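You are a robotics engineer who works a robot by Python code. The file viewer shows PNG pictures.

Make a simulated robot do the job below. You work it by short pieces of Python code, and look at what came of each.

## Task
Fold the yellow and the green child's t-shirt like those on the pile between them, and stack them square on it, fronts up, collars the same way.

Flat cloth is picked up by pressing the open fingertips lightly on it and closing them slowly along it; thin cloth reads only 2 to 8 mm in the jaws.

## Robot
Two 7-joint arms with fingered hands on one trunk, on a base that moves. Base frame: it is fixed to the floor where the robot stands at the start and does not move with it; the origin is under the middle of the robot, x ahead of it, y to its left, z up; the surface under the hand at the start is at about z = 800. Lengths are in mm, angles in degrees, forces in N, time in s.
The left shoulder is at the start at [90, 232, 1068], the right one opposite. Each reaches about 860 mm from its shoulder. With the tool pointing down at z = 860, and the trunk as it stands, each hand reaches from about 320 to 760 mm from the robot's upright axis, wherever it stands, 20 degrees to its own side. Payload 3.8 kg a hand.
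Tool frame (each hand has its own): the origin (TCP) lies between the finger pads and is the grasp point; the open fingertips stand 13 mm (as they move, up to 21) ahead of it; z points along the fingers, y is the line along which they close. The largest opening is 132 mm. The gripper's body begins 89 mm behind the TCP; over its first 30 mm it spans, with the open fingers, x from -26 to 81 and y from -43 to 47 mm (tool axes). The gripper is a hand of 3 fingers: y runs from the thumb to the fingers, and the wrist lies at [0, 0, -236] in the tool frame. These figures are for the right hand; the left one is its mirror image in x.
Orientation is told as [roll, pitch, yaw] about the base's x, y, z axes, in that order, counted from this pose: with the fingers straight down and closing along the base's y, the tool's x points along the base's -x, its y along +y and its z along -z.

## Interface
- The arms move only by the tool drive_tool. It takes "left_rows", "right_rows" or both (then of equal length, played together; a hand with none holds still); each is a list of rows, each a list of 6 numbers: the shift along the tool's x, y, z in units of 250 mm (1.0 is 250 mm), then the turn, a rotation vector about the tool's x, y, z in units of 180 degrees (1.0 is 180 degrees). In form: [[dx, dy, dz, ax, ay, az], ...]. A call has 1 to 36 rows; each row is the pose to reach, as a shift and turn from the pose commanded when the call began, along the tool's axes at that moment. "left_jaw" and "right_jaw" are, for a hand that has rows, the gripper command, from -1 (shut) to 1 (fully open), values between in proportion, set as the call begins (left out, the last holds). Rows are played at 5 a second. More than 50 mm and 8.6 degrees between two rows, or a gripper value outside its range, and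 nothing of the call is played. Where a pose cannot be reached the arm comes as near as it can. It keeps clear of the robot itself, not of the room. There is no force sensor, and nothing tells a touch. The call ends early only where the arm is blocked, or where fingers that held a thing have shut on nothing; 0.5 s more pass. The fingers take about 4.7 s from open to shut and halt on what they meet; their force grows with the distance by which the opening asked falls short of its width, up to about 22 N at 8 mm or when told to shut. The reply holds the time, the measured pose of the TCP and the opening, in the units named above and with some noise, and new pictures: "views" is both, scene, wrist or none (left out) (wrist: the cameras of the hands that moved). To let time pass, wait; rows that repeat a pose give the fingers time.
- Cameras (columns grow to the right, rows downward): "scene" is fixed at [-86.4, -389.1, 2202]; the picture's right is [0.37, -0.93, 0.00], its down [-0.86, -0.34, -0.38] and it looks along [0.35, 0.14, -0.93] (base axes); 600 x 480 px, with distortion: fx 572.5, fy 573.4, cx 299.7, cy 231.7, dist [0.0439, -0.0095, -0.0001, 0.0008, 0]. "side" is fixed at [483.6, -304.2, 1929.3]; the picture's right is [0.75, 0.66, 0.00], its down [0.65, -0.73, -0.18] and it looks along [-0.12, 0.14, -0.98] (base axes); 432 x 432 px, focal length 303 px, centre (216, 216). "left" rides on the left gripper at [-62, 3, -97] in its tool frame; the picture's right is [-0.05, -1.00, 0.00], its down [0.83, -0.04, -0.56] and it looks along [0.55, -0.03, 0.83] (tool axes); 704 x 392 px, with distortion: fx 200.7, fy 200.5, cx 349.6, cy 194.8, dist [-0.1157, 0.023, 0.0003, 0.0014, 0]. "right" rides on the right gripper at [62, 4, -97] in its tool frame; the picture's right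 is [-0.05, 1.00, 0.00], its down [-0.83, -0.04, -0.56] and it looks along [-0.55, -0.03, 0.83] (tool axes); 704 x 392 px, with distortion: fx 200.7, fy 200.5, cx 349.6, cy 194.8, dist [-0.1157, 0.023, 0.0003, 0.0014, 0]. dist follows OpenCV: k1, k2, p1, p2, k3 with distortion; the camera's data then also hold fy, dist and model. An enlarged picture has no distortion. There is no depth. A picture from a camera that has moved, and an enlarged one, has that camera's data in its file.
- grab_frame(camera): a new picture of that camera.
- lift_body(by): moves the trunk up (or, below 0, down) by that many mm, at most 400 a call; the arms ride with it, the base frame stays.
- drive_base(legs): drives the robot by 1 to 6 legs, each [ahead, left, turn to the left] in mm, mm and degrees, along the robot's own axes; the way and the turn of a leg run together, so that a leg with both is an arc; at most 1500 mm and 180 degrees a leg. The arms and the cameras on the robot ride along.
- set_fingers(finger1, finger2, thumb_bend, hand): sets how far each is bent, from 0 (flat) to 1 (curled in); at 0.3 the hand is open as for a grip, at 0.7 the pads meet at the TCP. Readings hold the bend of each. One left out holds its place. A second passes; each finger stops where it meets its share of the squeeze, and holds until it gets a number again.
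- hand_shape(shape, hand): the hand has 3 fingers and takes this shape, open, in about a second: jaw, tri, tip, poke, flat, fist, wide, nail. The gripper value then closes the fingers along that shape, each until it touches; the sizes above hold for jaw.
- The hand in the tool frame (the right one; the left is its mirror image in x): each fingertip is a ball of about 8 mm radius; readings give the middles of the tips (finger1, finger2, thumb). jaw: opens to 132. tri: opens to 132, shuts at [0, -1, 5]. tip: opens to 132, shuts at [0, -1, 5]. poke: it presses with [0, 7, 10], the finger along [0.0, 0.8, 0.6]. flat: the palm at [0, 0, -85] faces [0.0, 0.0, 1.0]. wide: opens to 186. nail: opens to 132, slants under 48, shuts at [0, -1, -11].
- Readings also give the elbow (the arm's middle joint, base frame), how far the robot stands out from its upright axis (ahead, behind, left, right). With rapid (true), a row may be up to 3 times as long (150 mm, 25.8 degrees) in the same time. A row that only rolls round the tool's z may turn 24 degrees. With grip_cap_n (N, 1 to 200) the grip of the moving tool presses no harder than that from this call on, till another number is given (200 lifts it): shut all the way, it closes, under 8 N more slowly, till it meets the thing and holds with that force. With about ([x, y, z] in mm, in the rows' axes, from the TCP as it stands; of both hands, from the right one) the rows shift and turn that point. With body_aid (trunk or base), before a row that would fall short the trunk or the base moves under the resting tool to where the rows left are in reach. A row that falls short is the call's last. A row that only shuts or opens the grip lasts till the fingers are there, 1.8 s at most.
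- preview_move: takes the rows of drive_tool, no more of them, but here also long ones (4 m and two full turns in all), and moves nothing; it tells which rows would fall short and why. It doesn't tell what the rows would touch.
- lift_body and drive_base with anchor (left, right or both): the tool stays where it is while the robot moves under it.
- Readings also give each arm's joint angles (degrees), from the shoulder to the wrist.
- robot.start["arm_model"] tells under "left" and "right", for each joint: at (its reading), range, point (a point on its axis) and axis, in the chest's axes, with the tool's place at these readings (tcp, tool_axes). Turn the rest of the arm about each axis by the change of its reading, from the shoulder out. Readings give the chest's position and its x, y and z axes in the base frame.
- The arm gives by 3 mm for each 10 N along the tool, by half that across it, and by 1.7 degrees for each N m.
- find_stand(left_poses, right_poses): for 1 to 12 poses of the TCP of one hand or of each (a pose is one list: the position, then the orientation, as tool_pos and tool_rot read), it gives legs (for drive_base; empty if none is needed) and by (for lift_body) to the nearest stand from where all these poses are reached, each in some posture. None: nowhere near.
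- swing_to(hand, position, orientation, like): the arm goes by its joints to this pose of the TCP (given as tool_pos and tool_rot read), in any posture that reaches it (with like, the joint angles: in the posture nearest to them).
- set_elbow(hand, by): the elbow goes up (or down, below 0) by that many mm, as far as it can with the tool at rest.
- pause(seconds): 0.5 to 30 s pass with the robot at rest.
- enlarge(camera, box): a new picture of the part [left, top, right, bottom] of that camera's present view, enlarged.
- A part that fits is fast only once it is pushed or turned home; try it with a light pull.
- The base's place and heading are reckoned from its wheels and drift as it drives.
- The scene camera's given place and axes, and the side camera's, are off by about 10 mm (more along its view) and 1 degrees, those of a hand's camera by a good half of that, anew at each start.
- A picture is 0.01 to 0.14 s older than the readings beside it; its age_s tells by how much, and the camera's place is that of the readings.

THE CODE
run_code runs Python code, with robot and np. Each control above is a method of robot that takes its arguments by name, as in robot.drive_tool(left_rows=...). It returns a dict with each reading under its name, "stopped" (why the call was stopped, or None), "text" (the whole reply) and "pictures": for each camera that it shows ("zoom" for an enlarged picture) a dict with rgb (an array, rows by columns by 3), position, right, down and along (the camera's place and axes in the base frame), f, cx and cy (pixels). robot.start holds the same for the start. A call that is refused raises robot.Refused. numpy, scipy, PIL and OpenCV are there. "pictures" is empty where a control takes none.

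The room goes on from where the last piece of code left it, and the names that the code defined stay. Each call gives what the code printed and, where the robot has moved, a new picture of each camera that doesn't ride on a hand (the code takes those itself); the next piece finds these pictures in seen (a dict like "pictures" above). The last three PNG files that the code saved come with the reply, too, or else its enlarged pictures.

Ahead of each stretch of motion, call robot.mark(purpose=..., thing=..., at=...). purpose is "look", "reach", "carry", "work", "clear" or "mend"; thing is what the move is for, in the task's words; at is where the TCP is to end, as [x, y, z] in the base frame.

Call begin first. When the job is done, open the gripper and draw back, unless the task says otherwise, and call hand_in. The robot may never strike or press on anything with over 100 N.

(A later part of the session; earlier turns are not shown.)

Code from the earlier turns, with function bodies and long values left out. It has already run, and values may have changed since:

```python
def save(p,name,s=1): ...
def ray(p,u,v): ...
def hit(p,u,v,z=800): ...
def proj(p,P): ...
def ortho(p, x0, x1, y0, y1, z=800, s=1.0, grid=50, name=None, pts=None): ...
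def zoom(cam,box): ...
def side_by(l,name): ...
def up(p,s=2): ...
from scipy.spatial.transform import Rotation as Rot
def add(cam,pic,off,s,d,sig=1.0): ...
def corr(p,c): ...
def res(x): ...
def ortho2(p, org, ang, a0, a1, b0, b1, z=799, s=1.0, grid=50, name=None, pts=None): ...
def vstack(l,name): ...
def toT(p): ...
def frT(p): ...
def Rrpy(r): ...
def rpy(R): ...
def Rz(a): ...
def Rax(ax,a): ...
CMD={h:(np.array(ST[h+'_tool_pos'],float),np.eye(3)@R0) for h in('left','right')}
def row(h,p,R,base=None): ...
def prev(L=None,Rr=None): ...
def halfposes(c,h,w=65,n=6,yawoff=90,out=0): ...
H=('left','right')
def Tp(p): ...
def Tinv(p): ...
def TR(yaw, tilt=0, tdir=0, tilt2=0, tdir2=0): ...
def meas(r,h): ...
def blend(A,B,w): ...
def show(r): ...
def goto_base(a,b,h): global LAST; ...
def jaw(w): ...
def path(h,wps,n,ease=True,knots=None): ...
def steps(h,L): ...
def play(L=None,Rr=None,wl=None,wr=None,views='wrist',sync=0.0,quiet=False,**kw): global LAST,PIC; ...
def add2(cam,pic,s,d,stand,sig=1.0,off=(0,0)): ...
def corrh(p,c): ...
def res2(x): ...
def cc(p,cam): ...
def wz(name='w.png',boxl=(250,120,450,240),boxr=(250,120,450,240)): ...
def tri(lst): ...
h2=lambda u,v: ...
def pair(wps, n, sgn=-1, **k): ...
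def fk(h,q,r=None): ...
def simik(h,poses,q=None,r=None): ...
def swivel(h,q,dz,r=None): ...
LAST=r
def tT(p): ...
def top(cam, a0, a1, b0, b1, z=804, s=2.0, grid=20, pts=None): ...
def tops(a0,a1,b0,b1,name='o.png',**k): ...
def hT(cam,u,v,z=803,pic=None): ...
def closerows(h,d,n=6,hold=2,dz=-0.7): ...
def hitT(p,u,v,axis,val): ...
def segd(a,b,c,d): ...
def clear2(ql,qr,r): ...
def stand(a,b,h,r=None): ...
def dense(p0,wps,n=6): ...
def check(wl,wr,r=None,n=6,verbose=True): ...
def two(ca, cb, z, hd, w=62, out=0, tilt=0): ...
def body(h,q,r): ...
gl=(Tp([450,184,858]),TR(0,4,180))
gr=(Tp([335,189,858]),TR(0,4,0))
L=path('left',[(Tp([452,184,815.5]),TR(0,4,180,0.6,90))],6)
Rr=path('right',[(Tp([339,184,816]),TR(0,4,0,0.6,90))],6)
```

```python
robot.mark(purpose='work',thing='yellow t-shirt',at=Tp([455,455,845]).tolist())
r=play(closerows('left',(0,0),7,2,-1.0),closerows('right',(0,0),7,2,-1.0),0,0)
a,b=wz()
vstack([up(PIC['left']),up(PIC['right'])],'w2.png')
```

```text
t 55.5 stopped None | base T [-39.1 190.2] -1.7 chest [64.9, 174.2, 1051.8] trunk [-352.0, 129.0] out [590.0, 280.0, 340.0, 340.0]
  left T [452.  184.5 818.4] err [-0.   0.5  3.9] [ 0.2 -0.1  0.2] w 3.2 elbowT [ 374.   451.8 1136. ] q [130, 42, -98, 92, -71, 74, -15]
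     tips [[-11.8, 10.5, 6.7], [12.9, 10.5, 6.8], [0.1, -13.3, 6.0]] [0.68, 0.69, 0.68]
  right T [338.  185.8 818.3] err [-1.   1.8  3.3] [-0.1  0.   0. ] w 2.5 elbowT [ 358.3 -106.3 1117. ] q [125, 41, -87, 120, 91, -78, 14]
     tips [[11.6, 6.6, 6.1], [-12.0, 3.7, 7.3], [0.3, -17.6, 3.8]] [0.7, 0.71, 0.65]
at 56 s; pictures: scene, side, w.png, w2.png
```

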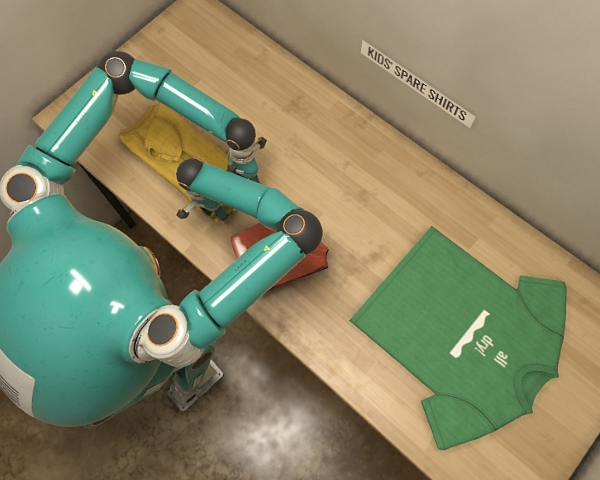

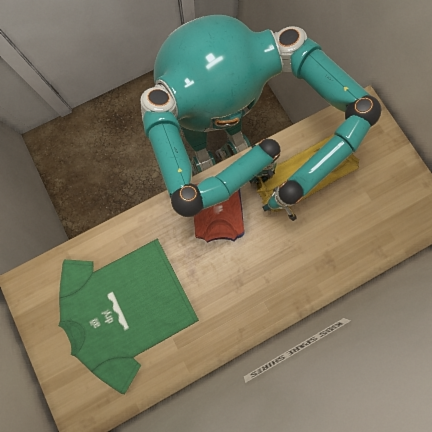

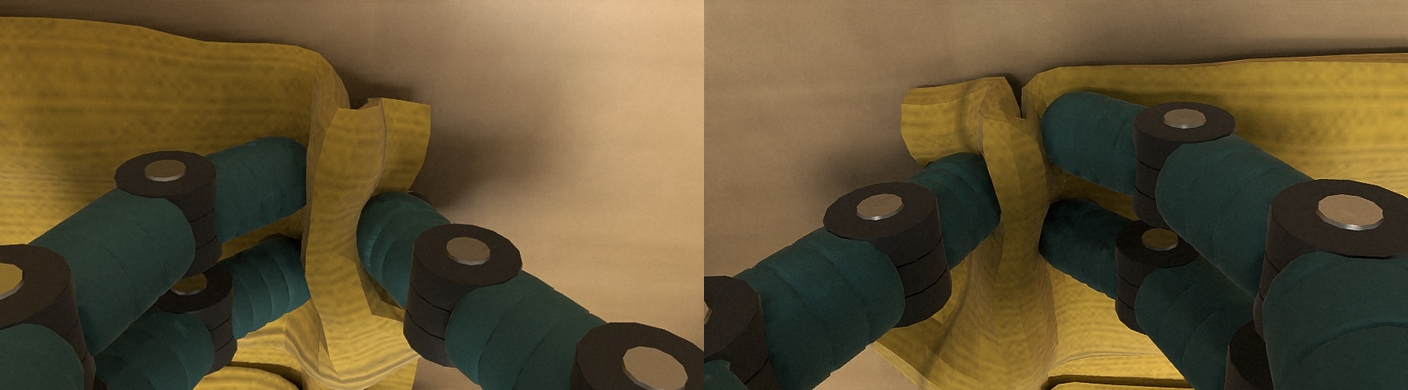

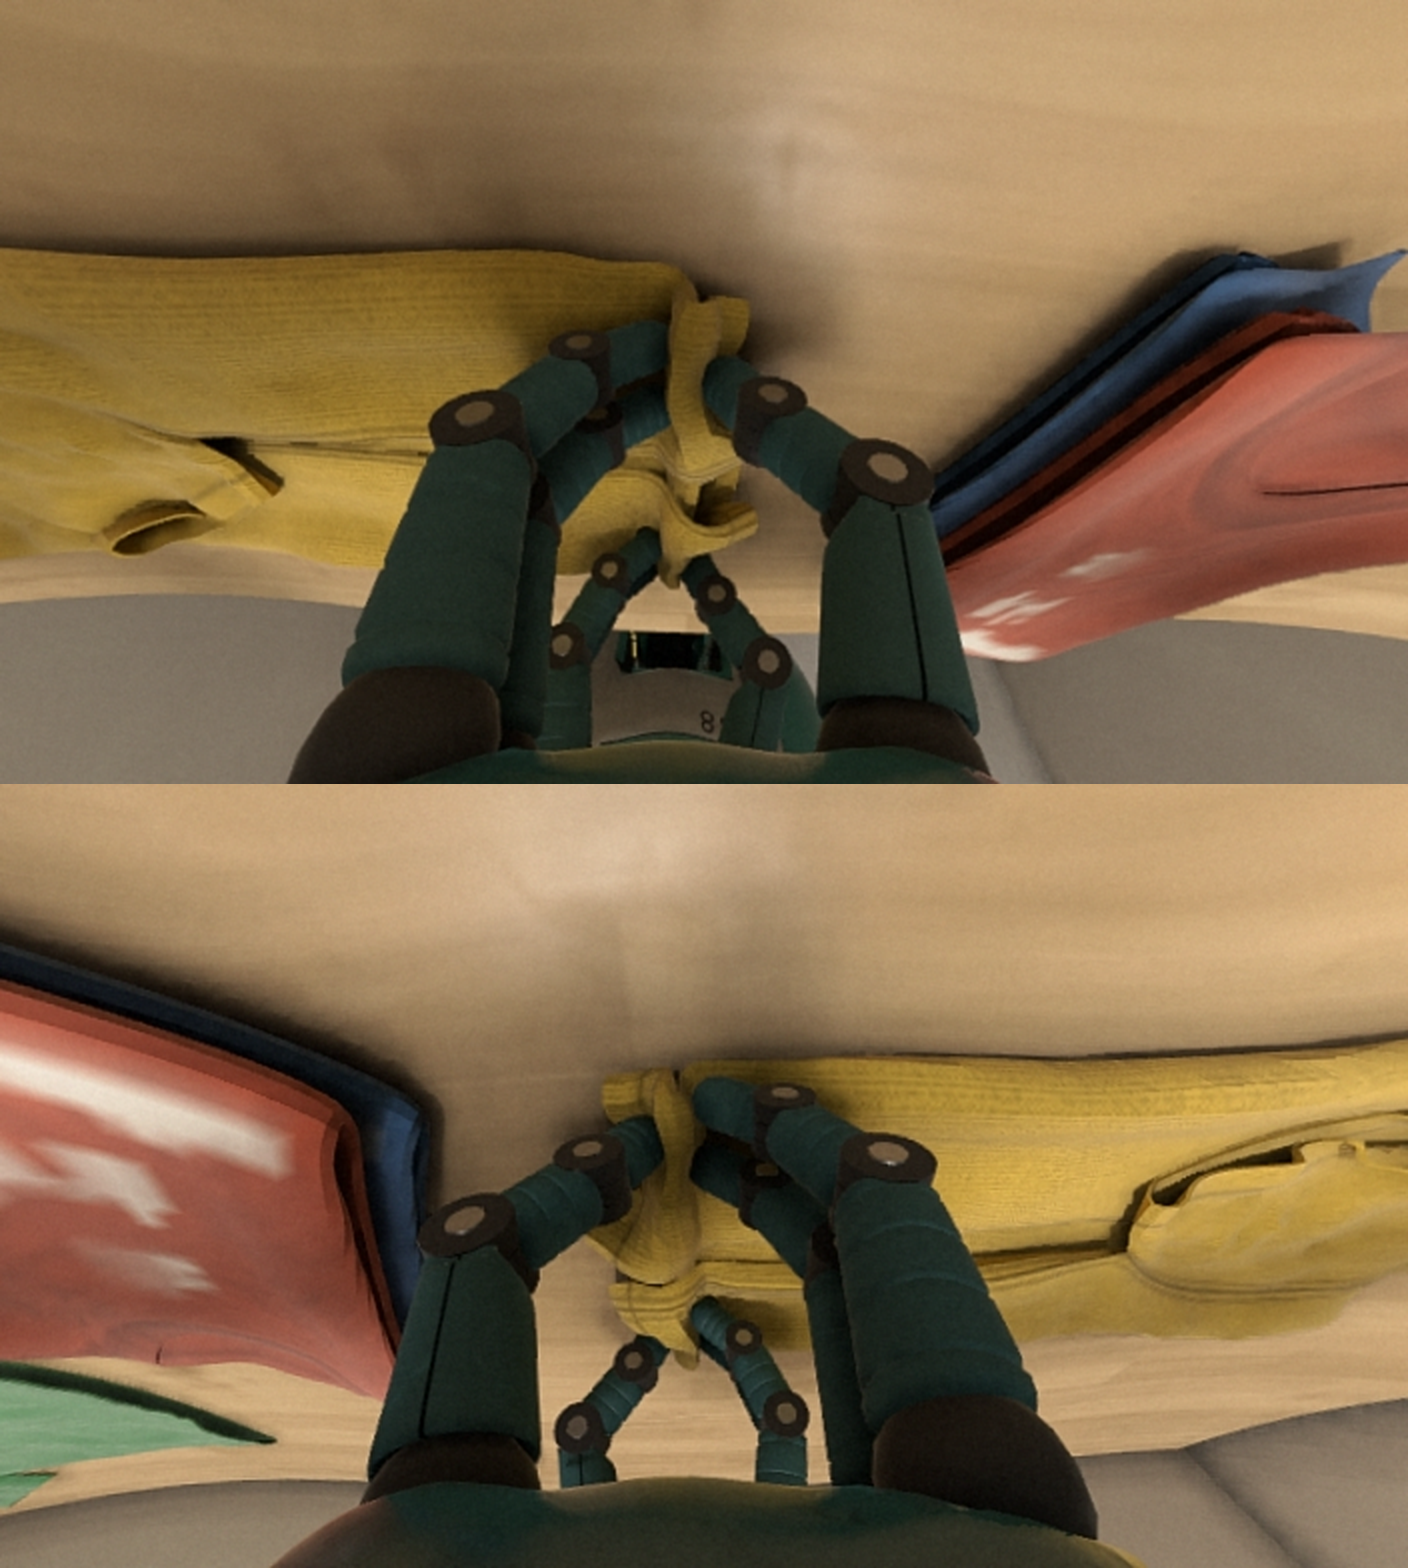

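```python
def two(ca,cb,z,hd,w=57,out=6,tilt=0):
    l=np.array([-np.sin(np.radians(hd)),np.cos(np.radians(hd)),0]); c=np.array([ca,cb,z],float)
    return (Tp(c+w*l),TR(hd+90,out,hd-90,tilt,hd)),(Tp(c-w*l),TR(hd+90,out,hd+90,tilt,hd))
def both(seq,n,**k):
    if 'knots' not in k:
        P=[(CMD['left'][0]+CMD['right'][0])/2]+[(s[0][0]+s[1][0])/2 for s in seq]; Rs=[CMD['left'][1]]+[s[0][1] for s in seq]
        d=[max(np.linalg.norm(P[i+1]-P[i]),4*np.degrees(Rot.from_matrix(Rs[i+1]@Rs[i].T).magnitude())) for i in range(len(seq))]; k['knots']=np.cumsum(d)/sum(d)
    return path('left',[s[0] for s in seq],n,**k),path('right',[s[1] for s in seq],n,**k)
def safe(L,Rr):
    pv=prev(L,Rr); ol,orr=simik('left',L),simik('right',Rr); cl=min(clear2(a[0],b[0],LAST) for a,b in zip(ol,orr))
    el=max(Tinv(x[1][3])[1] for x in ol); er=min(Tinv(x[1][3])[1] for x in orr); sl,sr=steps('left',L),steps('right',Rr)
    ok=pv.startswith('every') and cl[0]>12 and el<715 and er>-765 and max(sl[0],sr[0])<50 and max(sl[1],sr[1])<8.6
    print('ok' if ok else 'NOT OK',pv.split('left fingertips')[0].strip(),'clear',cl,'elbows',round(el),round(er),[float(v) for v in sl+sr]); return ok
L,Rr=both([two(396,190,870,-90,out=5),two(397,210,950,-90),two(398,240,1020,-90)],13)
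if safe(L,Rr):
    r=play(L,Rr)
    vstack([up(PIC['left']),up(PIC['right'])],'w2.png')
    tops(260,560,160,600)
```

```text
ok every row is in reach clear (22, 6, 6) elbows 497 -108 [26.4, 0.4, 26.4, 0.4]
t 62.0 stopped None | base T [-39.1 190.2] -1.7 chest [65.7, 173.5, 1051.3] trunk [-352.0, 129.0] out [590.0, 280.0, 390.0, 300.0]
  left T [ 455.3  240.2 1020.5] err [0.3 0.2 0.5] [ 0.4 -0.1  0.3] w 2.9 elbowT [ 331.7  496.  1221.9] q [145, 53, -90, 86, -56, 97, -24]
     tips [[-12.4, 9.5, 5.3], [12.1, 7.6, 5.3], [0.1, -11.4, 3.9]] [0.7, 0.7, 0.68]
  right T [ 341.   239.6 1020.5] err [ 0.  -0.4  0.5] [ 0.1 -0.   0.1] w 2.2 elbowT [ 325.1  -57.8 1223.9] q [145, 37, -73, 102, 114, -94, 6]
     tips [[11.2, 4.5, 4.9], [-12.1, 2.0, 5.8], [0.2, -14.8, 2.8]] [0.71, 0.72, 0.66]
at 62 s; pictures: scene, side, w2.png, o.png
```

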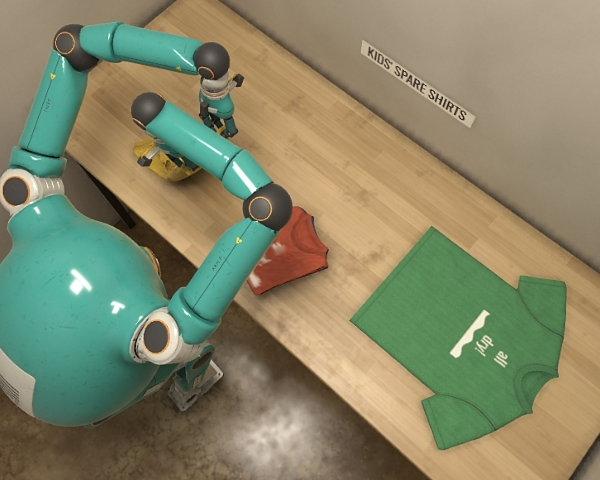

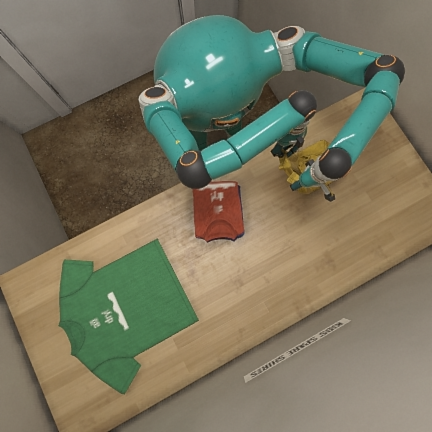

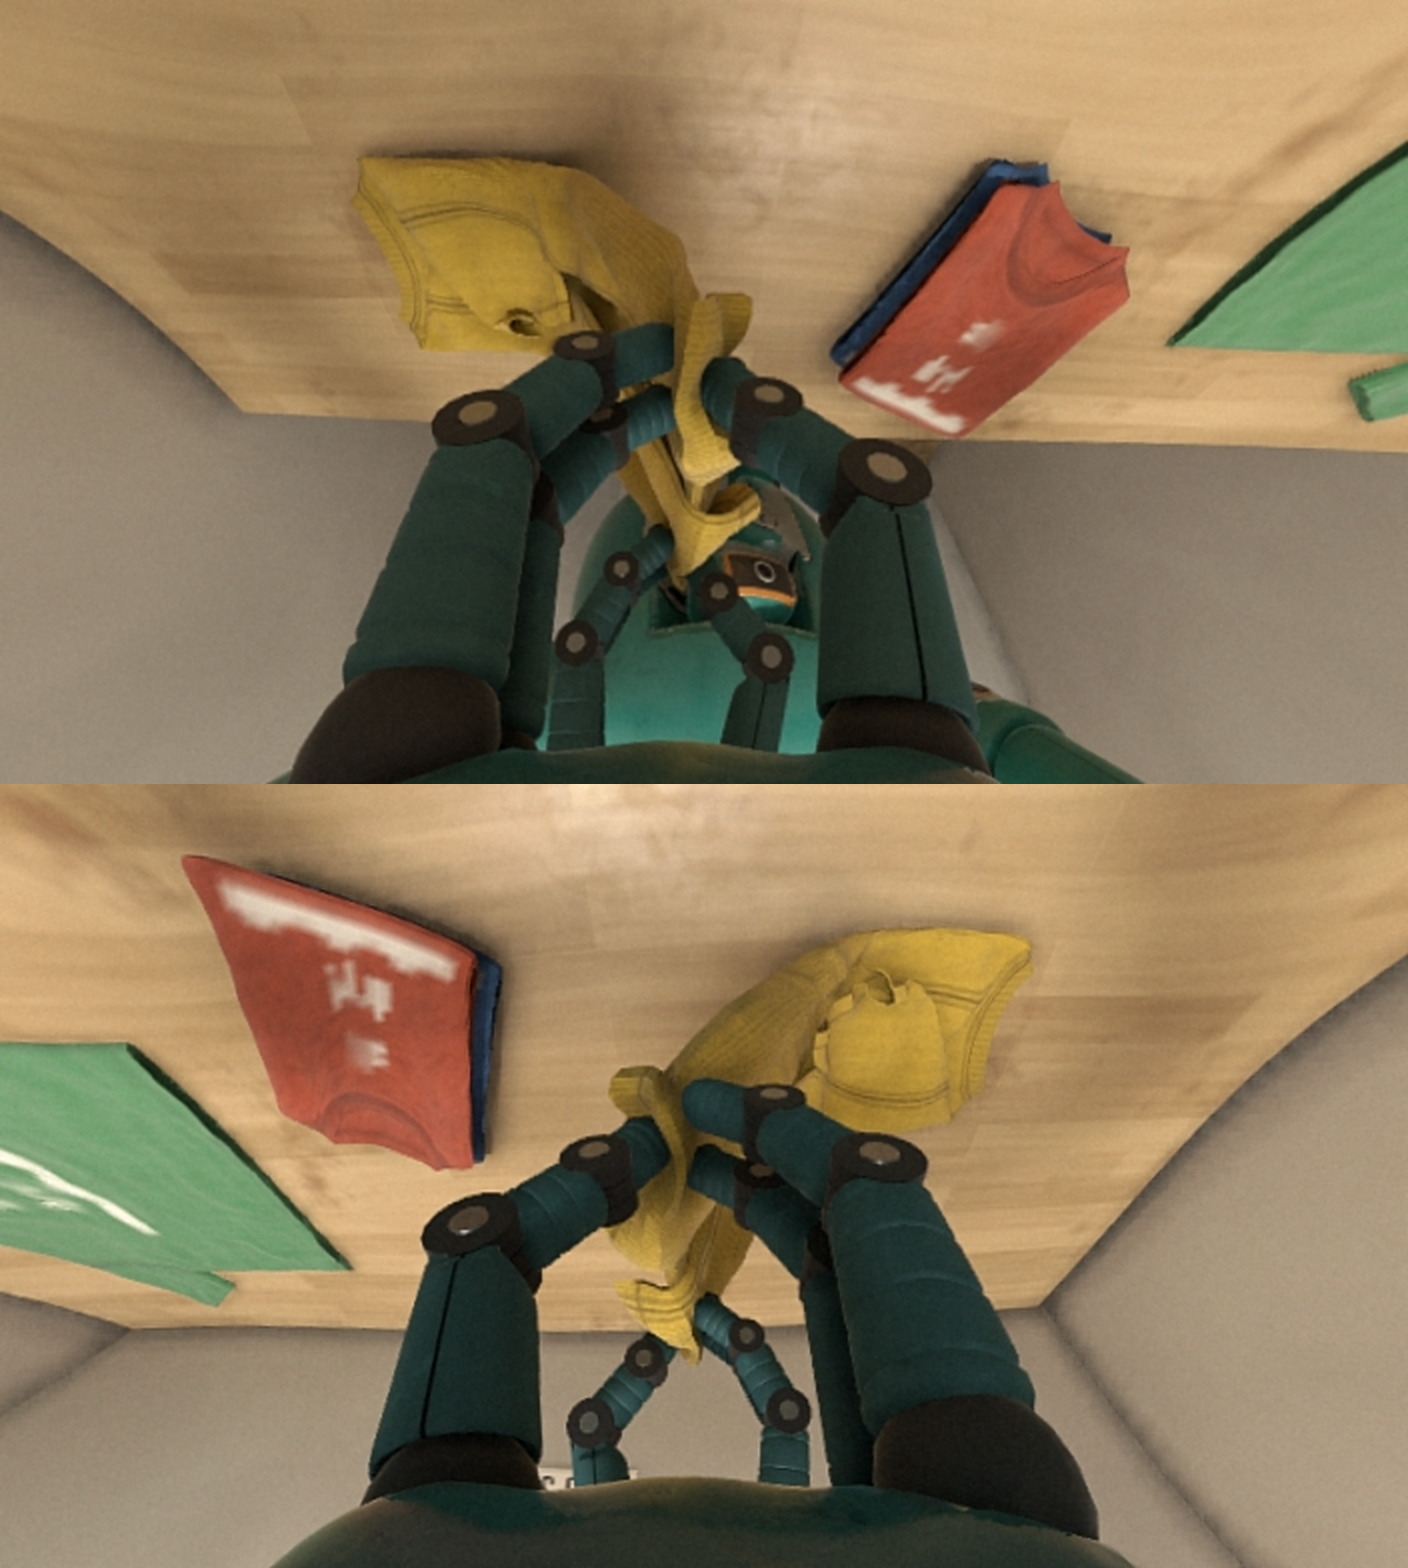

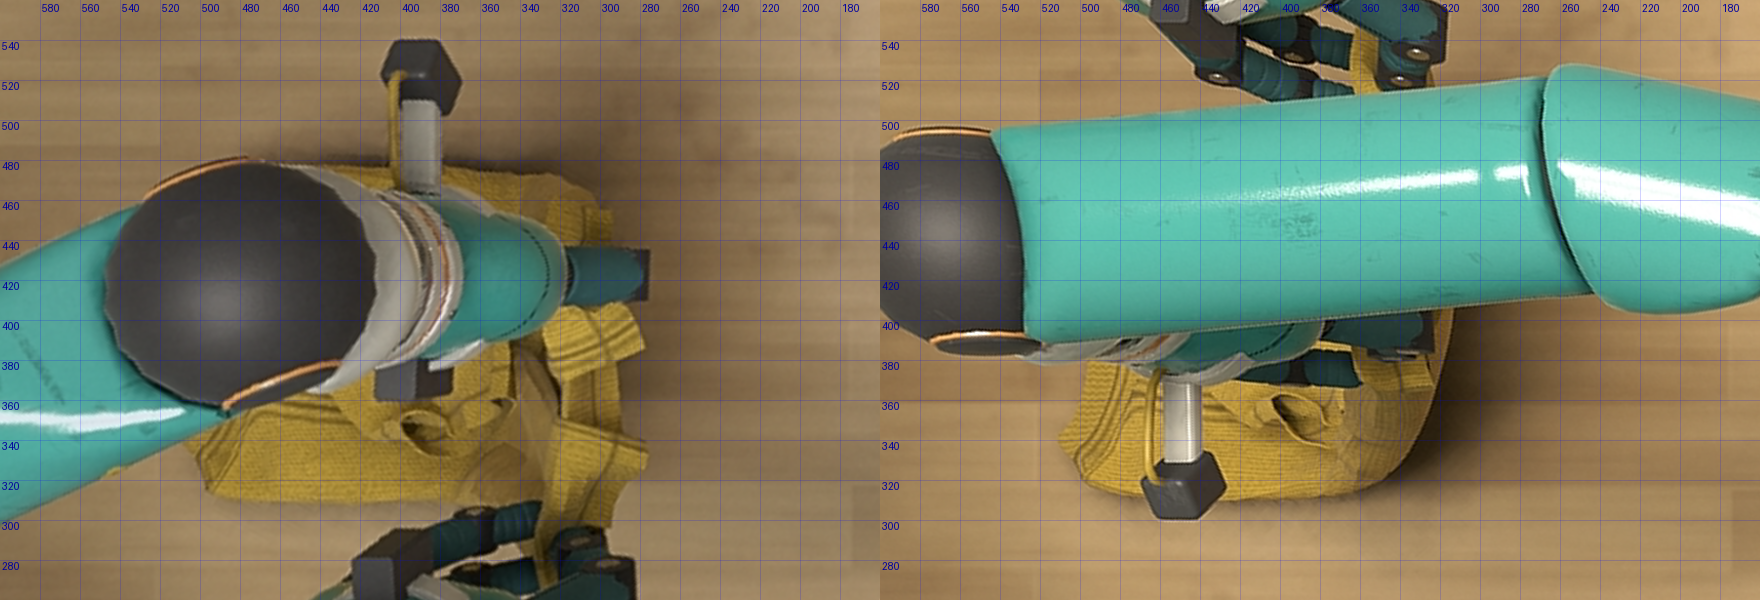

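View /workdir/runs/start0/o.png

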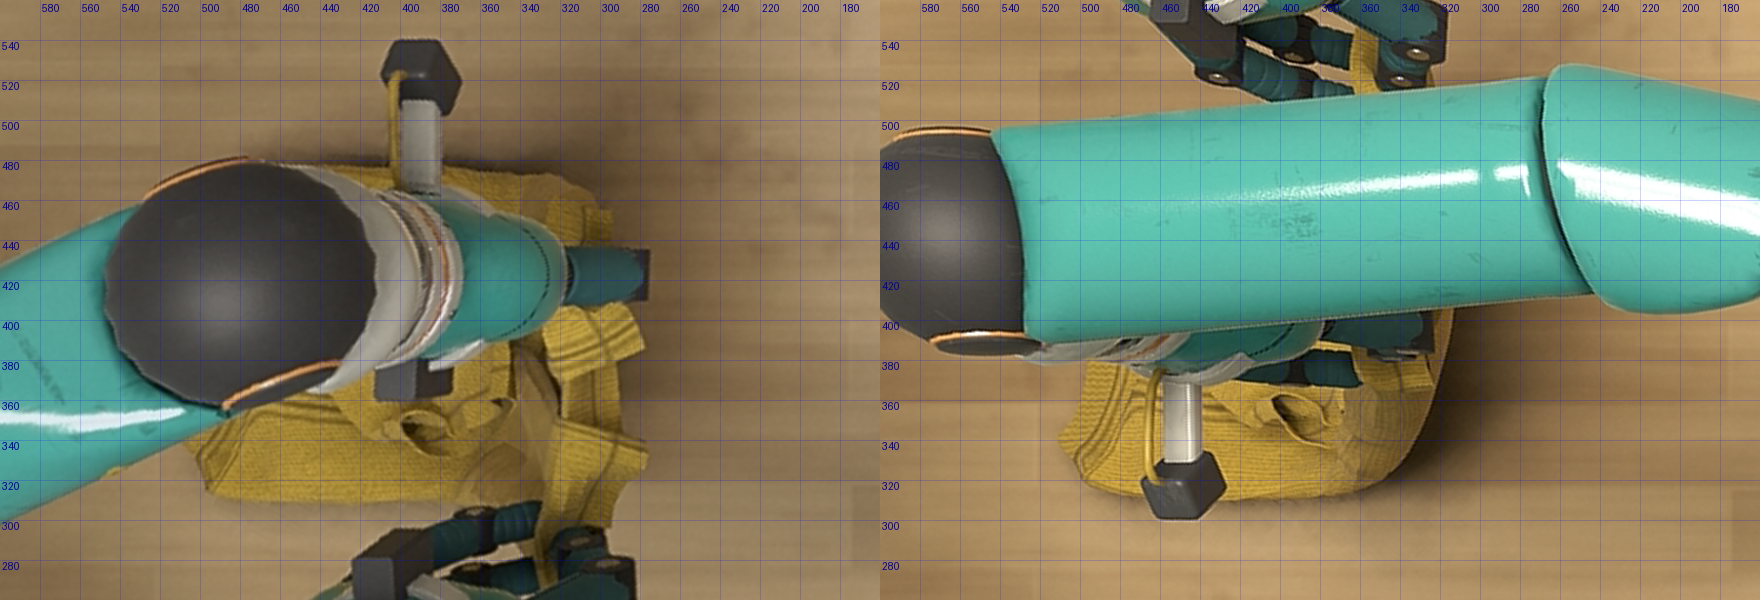

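```python
L,Rr=both([two(398,262,992,-90),two(398,305,972,-90),two(397,365,945,-90),two(397,418,898,-90),two(397,442,850,-90)],17)
if safe(L,Rr):
    r=play(L,Rr)
    vstack([up(PIC['left']),up(PIC['right'])],'w2.png')
    tops(260,560,160,600)
```

```text
ok every row is in reach clear (26, 2, 2) elbows 649 -54 [25.3, 0.0, 25.3, 0.0]
t 66.1 stopped None | base T [-39.1 190.2] -1.7 chest [65.7, 173.5, 1051.2] trunk [-352.0, 129.0] out [590.0, 280.0, 550.0, 320.0]
  left T [453.8 442.3 851.4] err [-0.2  0.3  1.4] [ 0.5 -0.1  0.1] w 2.9 elbowT [ 272.5  646.8 1148.1] q [127, 81, -99, 106, -72, 81, -40]
     tips [[-12.4, 9.5, 5.3], [12.1, 7.6, 5.3], [0.1, -11.4, 3.9]] [0.7, 0.7, 0.68]
  right T [340.8 441.9 850.3] err [ 0.8 -0.1  0.3] [-0.  -0.1 -0.3] w 2.2 elbowT [ 296.8  145.6 1123. ] q [139, -4, -86, 63, 102, -81, 3]
     tips [[11.2, 4.5, 4.9], [-12.4, 4.0, 6.2], [0.2, -14.8, 2.8]] [0.71, 0.72, 0.66]
at 67 s; pictures: scene, side, w2.png, o.png
```

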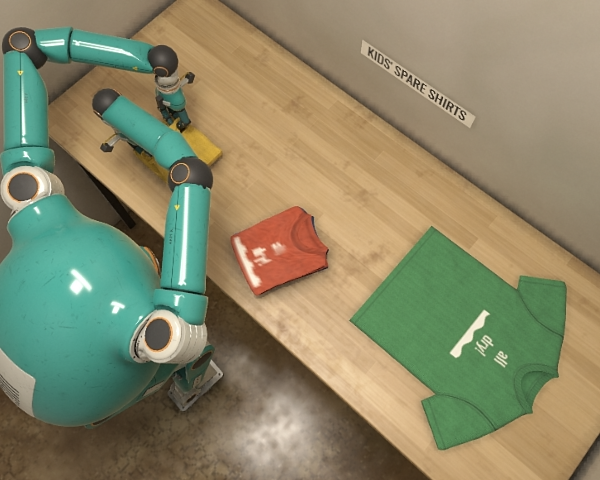

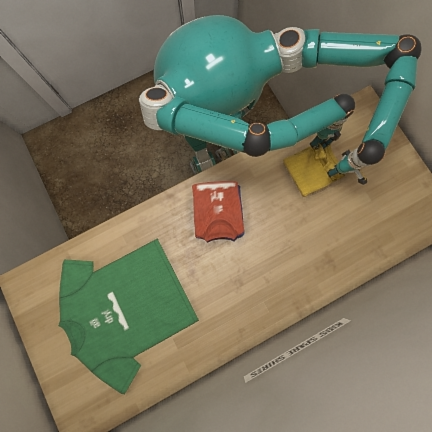

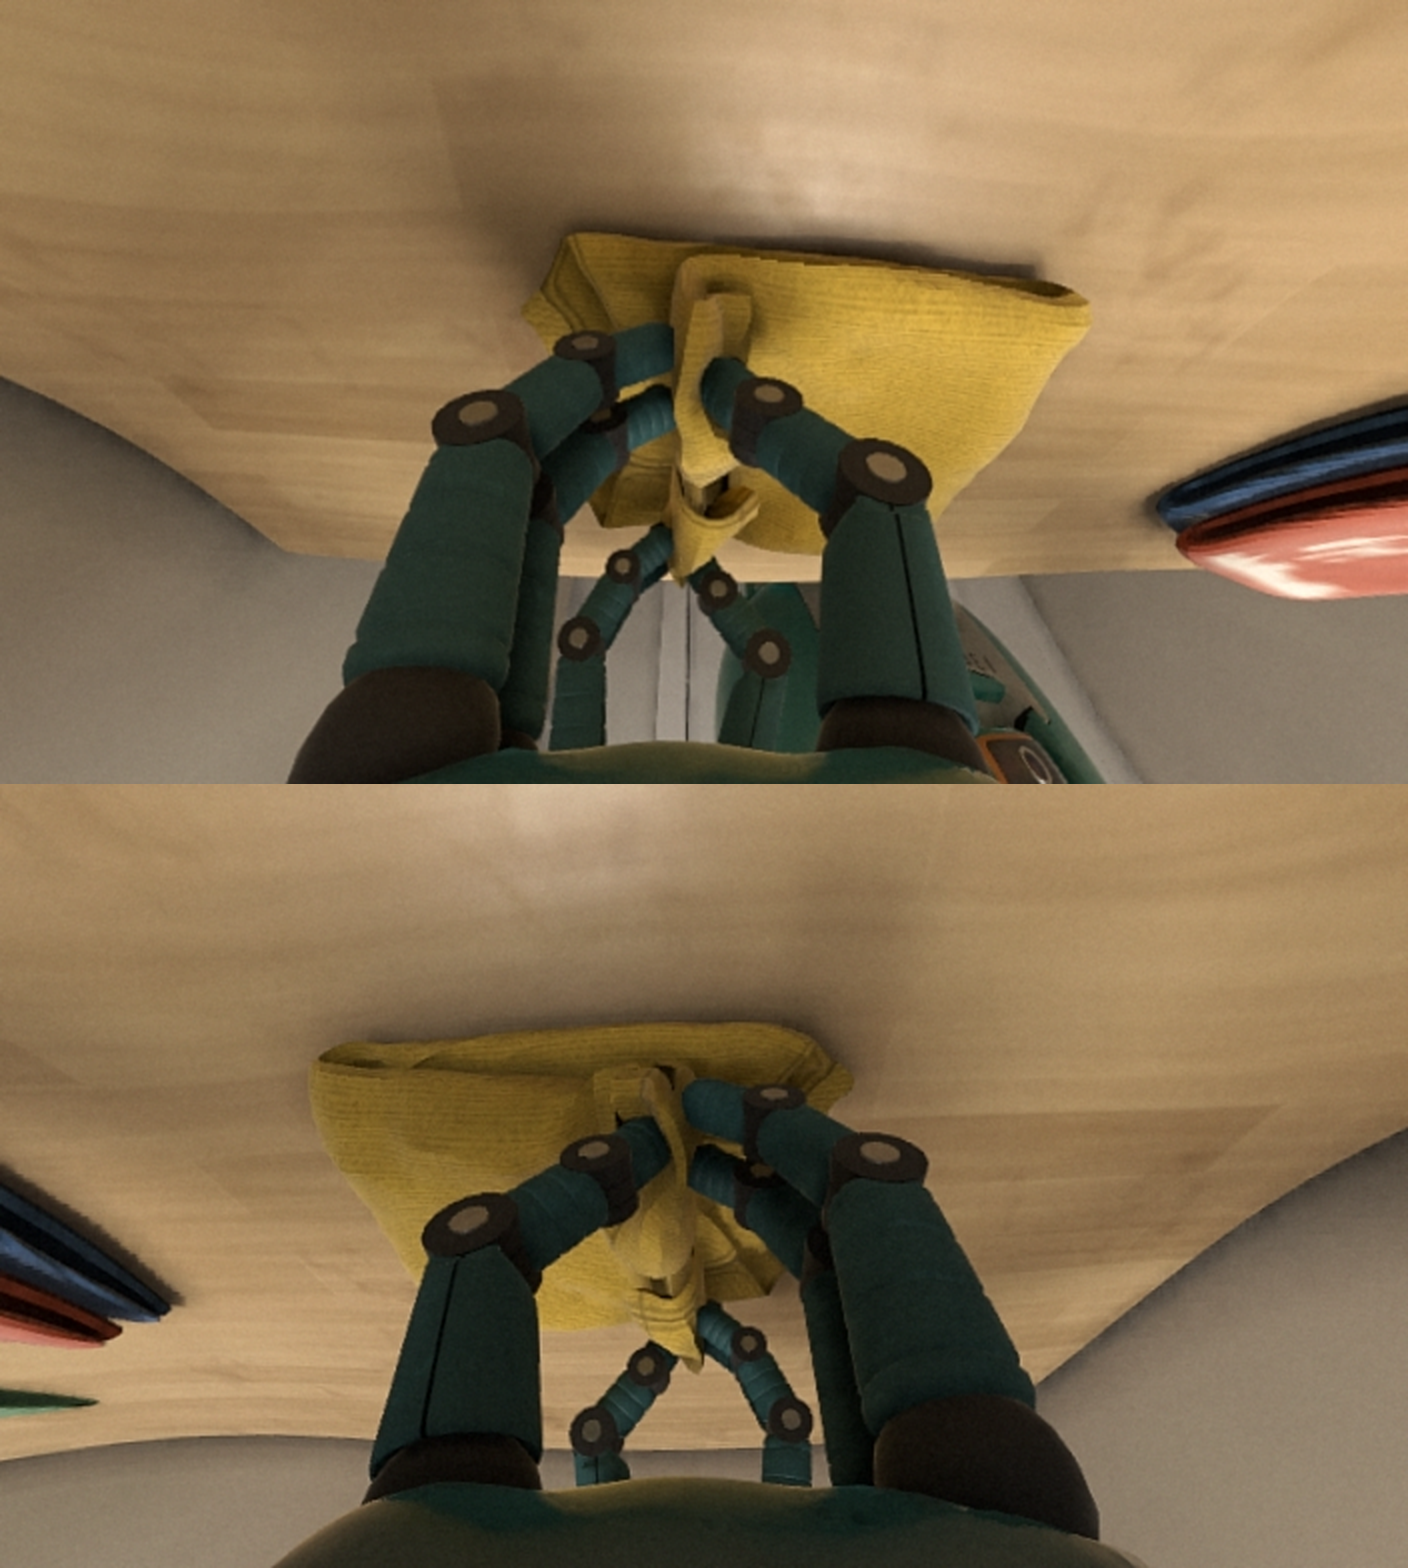

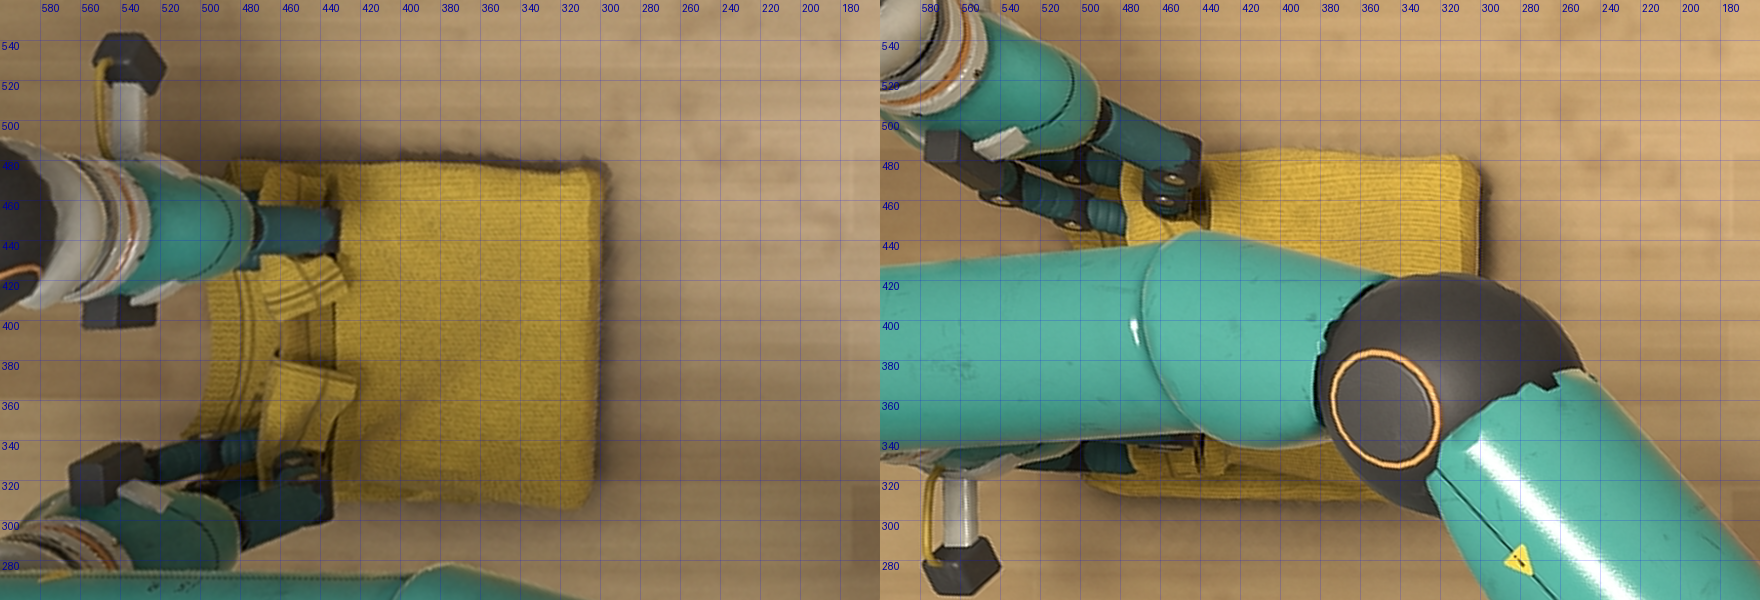

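```python
robot.mark(purpose='clear',thing='yellow t-shirt',at=Tp([454,452,880]).tolist())
L,Rr=both([two(397,452,853,-90)],7)
r=play(L,Rr,42,42,quiet=True)
robot.mark(purpose='reach',thing='yellow t-shirt',at=Tp([455,302,816]).tolist())
L,Rr=both([two(397,452,890,-90),two(396,385,908,-90,w=59,out=5,tilt=-5),two(396,303,868,-90,w=60,out=3,tilt=-11)],13)
if safe(L,Rr):
    r=play(L,Rr,34,34)
    vstack([up(PIC['left']),up(PIC['right'])],'w2.png')
    tops(260,560,160,600)
```

```text
ok every row is in reach clear (20, 2, 2) elbows 653 -36 [29.1, 1.8, 29.1, 1.8]
t 72.8 stopped None | base T [-39.1 190.2] -1.7 chest [65.7, 173.4, 1051.3] trunk [-352.0, 129.0] out [590.0, 280.0, 420.0, 300.0]
  left T [455.5 302.7 868.5] err [-0.5 -0.3  0.5] [0.1 0.  0. ] w 33.5 elbowT [ 348.4  523.4 1165.1] q [133, 56, -97, 101, -73, 87, -18]
     tips [[-12.3, 25.9, 4.6], [12.5, 25.2, 4.7], [0.4, -26.5, 4.0]] [0.6, 0.6, 0.6]
  right T [336.1 303.1 867.8] err [ 0.1  0.1 -0.2] [-0.  -0.  -0.2] w 33.1 elbowT [ 358.9  -36.9 1138.2] q [131, 30, -82, 107, 96, -72, 14]
     tips [[11.8, 24.3, 5.6], [-12.1, 24.9, 4.9], [0.5, -26.2, 4.0]] [0.6, 0.6, 0.6]
at 73 s; pictures: scene, side, w2.png, o.png
```

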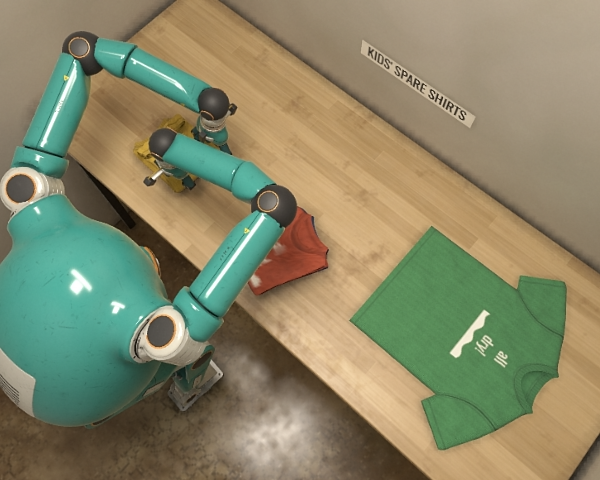

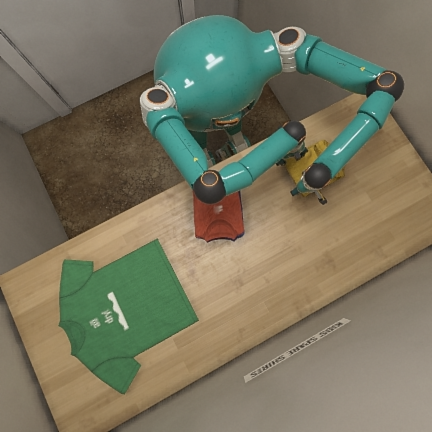

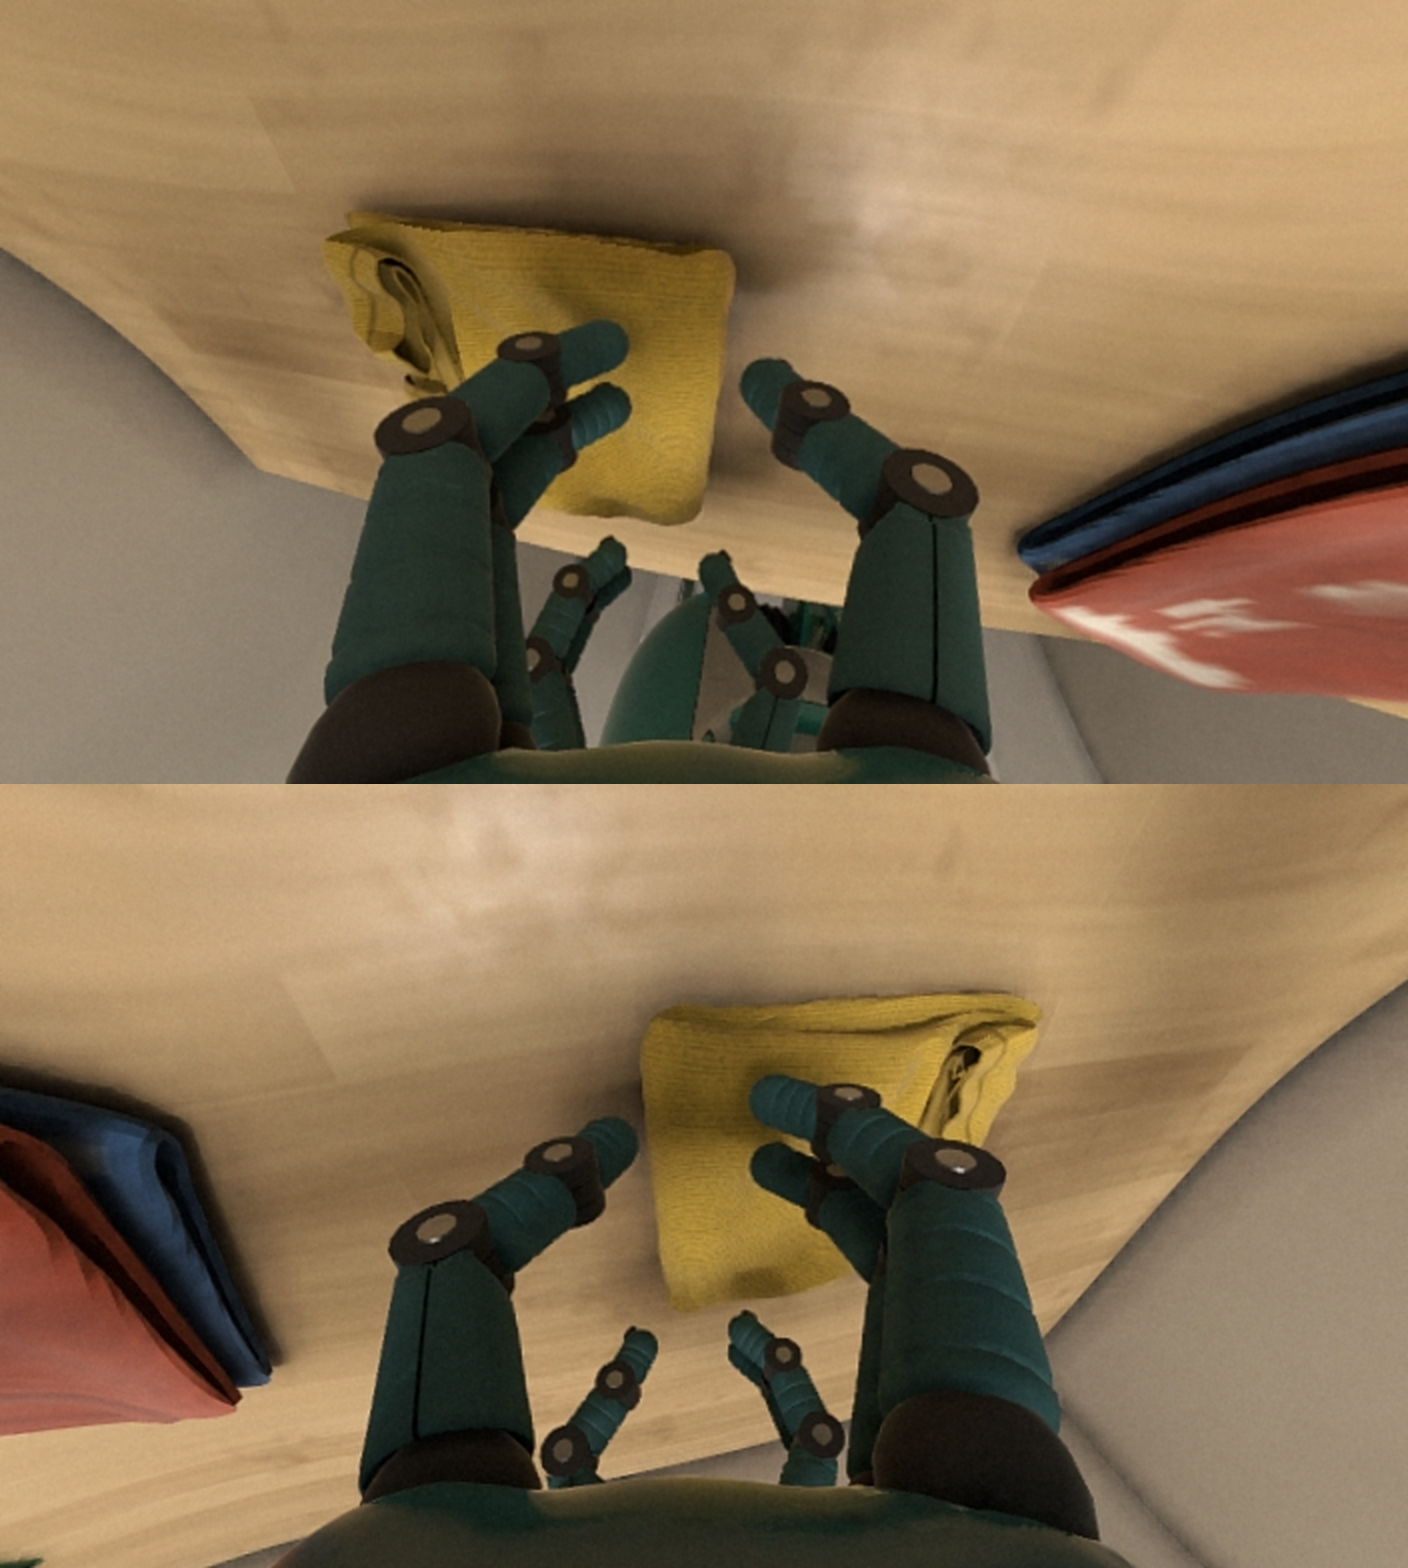

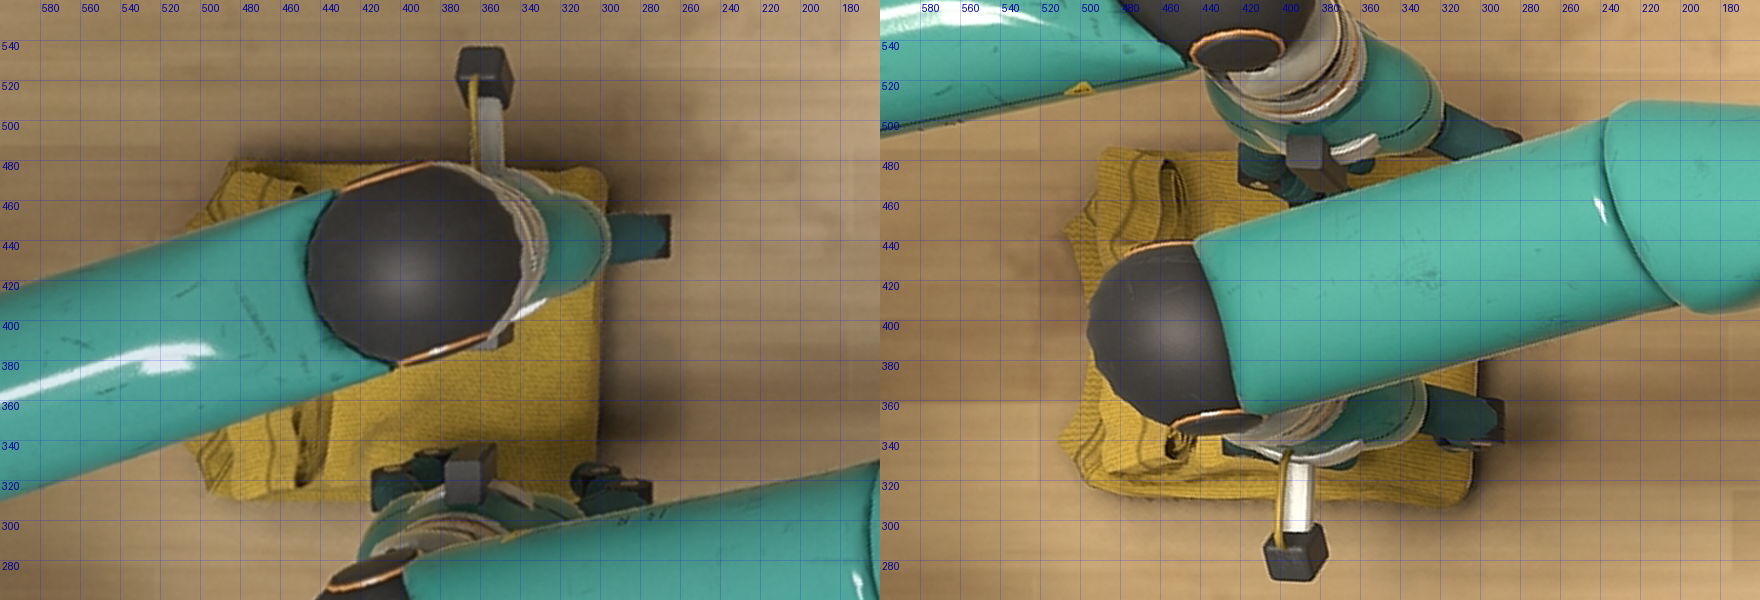

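```python
for z in (810,816):
    print(z,'L',hT('left',734,280,z),hT('left',725,350,z),hT('left',708,480,z),'far edge',hT('left',700,250,z),'near',hT('left',680,523,z+8))
    print(z,'R',hT('right',641,1060-784,z),hT('right',648,1150-784,z),hT('right',664,1280-784,z),'near edge',hT('right',680,1005-784,z),'far',hT('right',690,1308-784,z+8))
```

```text
810 L [467.  294.6 810. ] [434.2 295.5 810. ] [346. 298. 810.] far edge [477.6 308.8 810. ] near [310.  312.3 818. ]
810 R [329.7 292.3 810. ] [372.6 289.6 810. ] [467.2 286.5 810. ] near edge [310.1 309.7 810. ] far [489.8 299.5 818. ]
816 L [469.3 294.2 816. ] [437.9 295.  816. ] [353.1 297.4 816. ] far edge [479.5 307.8 816. ] near [319.  311.1 824. ]
816 R [327.4 292.2 816. ] [368.6 289.6 816. ] [459.6 286.6 816. ] near edge [308.6 308.8 816. ] far [480.8 299.  824. ]
at 73 s; pictures: none, as the robot has not moved
```

```python
for h in H: CMD[h]=(meas(LAST,h)[0],CMD[h][1])
L=path('left',[(Tp([454,305,815]),TR(0,3,180,11,90))],7); Rr=path('right',[(Tp([336,302,815.5]),TR(0,3,0,11,90))],7)
r=play(L,Rr)
a,b=wz()
```

```text
t 74.7 stopped None | base T [-39.1 190.2] -1.8 chest [65.1, 173.3, 1050.8] trunk [-352.0, 129.0] out [580.0, 280.0, 420.0, 300.0]
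  left T [454.5 304.5 818.5] err [ 0.5 -0.5  3.5] [-0.2 -0.2 -0.1] w 33.8 elbowT [ 356.2  522.9 1143.1] q [129, 54, -100, 102, -77, 82, -17]
     tips [[-12.3, 25.9, 4.6], [12.5, 25.2, 4.7], [0.8, -24.8, 3.3]] [0.6, 0.6, 0.6]
  right T [335.5 302.1 818.6] err [-0.5  0.1  3.1] [-0.1 -0.1 -0.2] w 33.5 elbowT [ 363.5  -32.  1112.9] q [128, 28, -87, 108, 91, -67, 16]
     tips [[11.9, 24.7, 4.8], [-12.1, 24.9, 4.9], [0.5, -26.2, 4.0]] [0.6, 0.6, 0.6]
at 75 s; pictures: scene, side, w.png
```

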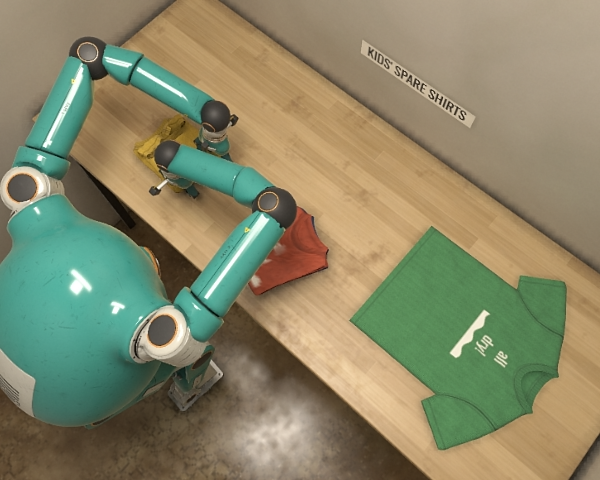

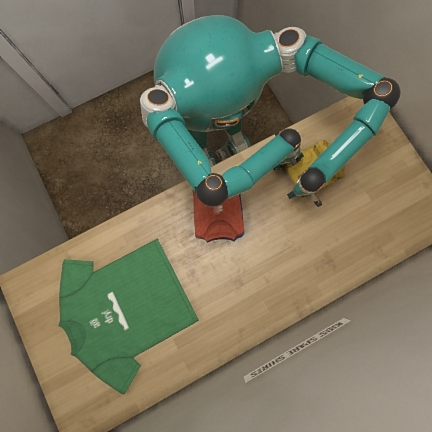

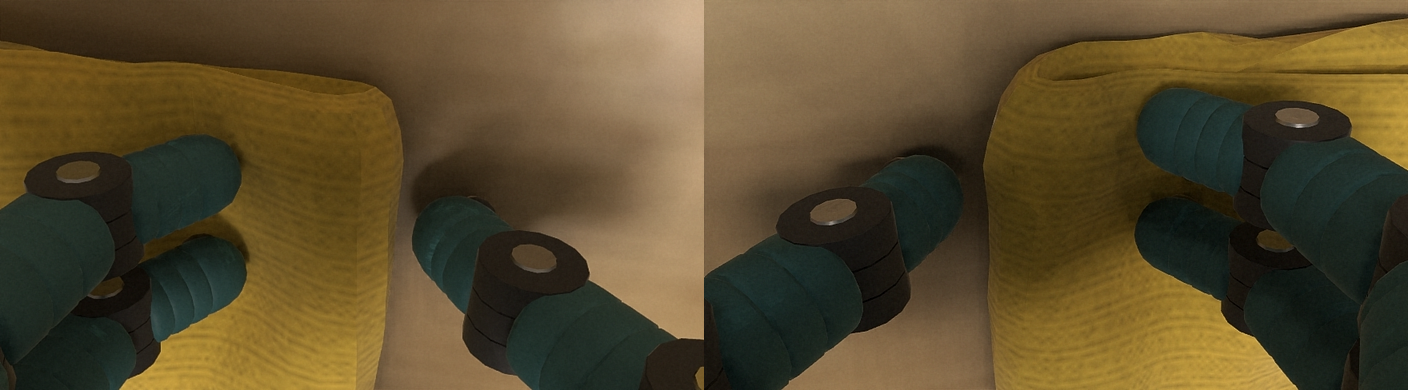

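```python
def ramp(h,pose,n,hold): return [blend(CMD[h],pose,min(1,(i+1)/n)) for i in range(n+hold)]
r=play(ramp('left',(Tp([454,317,815.5]),TR(0,3,180,17,90)),6,2),ramp('right',(Tp([336,314,816]),TR(0,3,0,17,90)),6,2),0,0)
a,b=wz()
vstack([up(PIC['left']),up(PIC['right'])],'w2.png')
```

```text
t 78.8 stopped None | base T [-39.1 190.2] -1.7 chest [65.1, 173.5, 1050.8] trunk [-352.0, 129.0] out [580.0, 280.0, 400.0, 300.0]
  left T [454.5 316.4 819. ] err [ 0.5 -0.6  3.5] [ 0.4  0.  -0.1] w 5.0 elbowT [ 360.9  506.6 1144.9] q [130, 52, -102, 100, -78, 86, -16]
     tips [[-12.7, 9.0, 5.5], [11.6, 8.8, 4.9], [0.3, -10.3, 2.7]] [0.69, 0.69, 0.68]
  right T [335.6 314.4 818.9] err [-0.4  0.4  2.9] [ 0.2 -0.1 -0.3] w 1.8 elbowT [ 366.1  -45.  1102.1] q [125, 30, -86, 110, 87, -63, 18]
     tips [[12.0, 8.2, 5.7], [-12.0, 7.7, 7.0], [-0.7, -16.4, 5.0]] [0.69, 0.69, 0.67]
at 79 s; pictures: scene, side, w.png, w2.png
```

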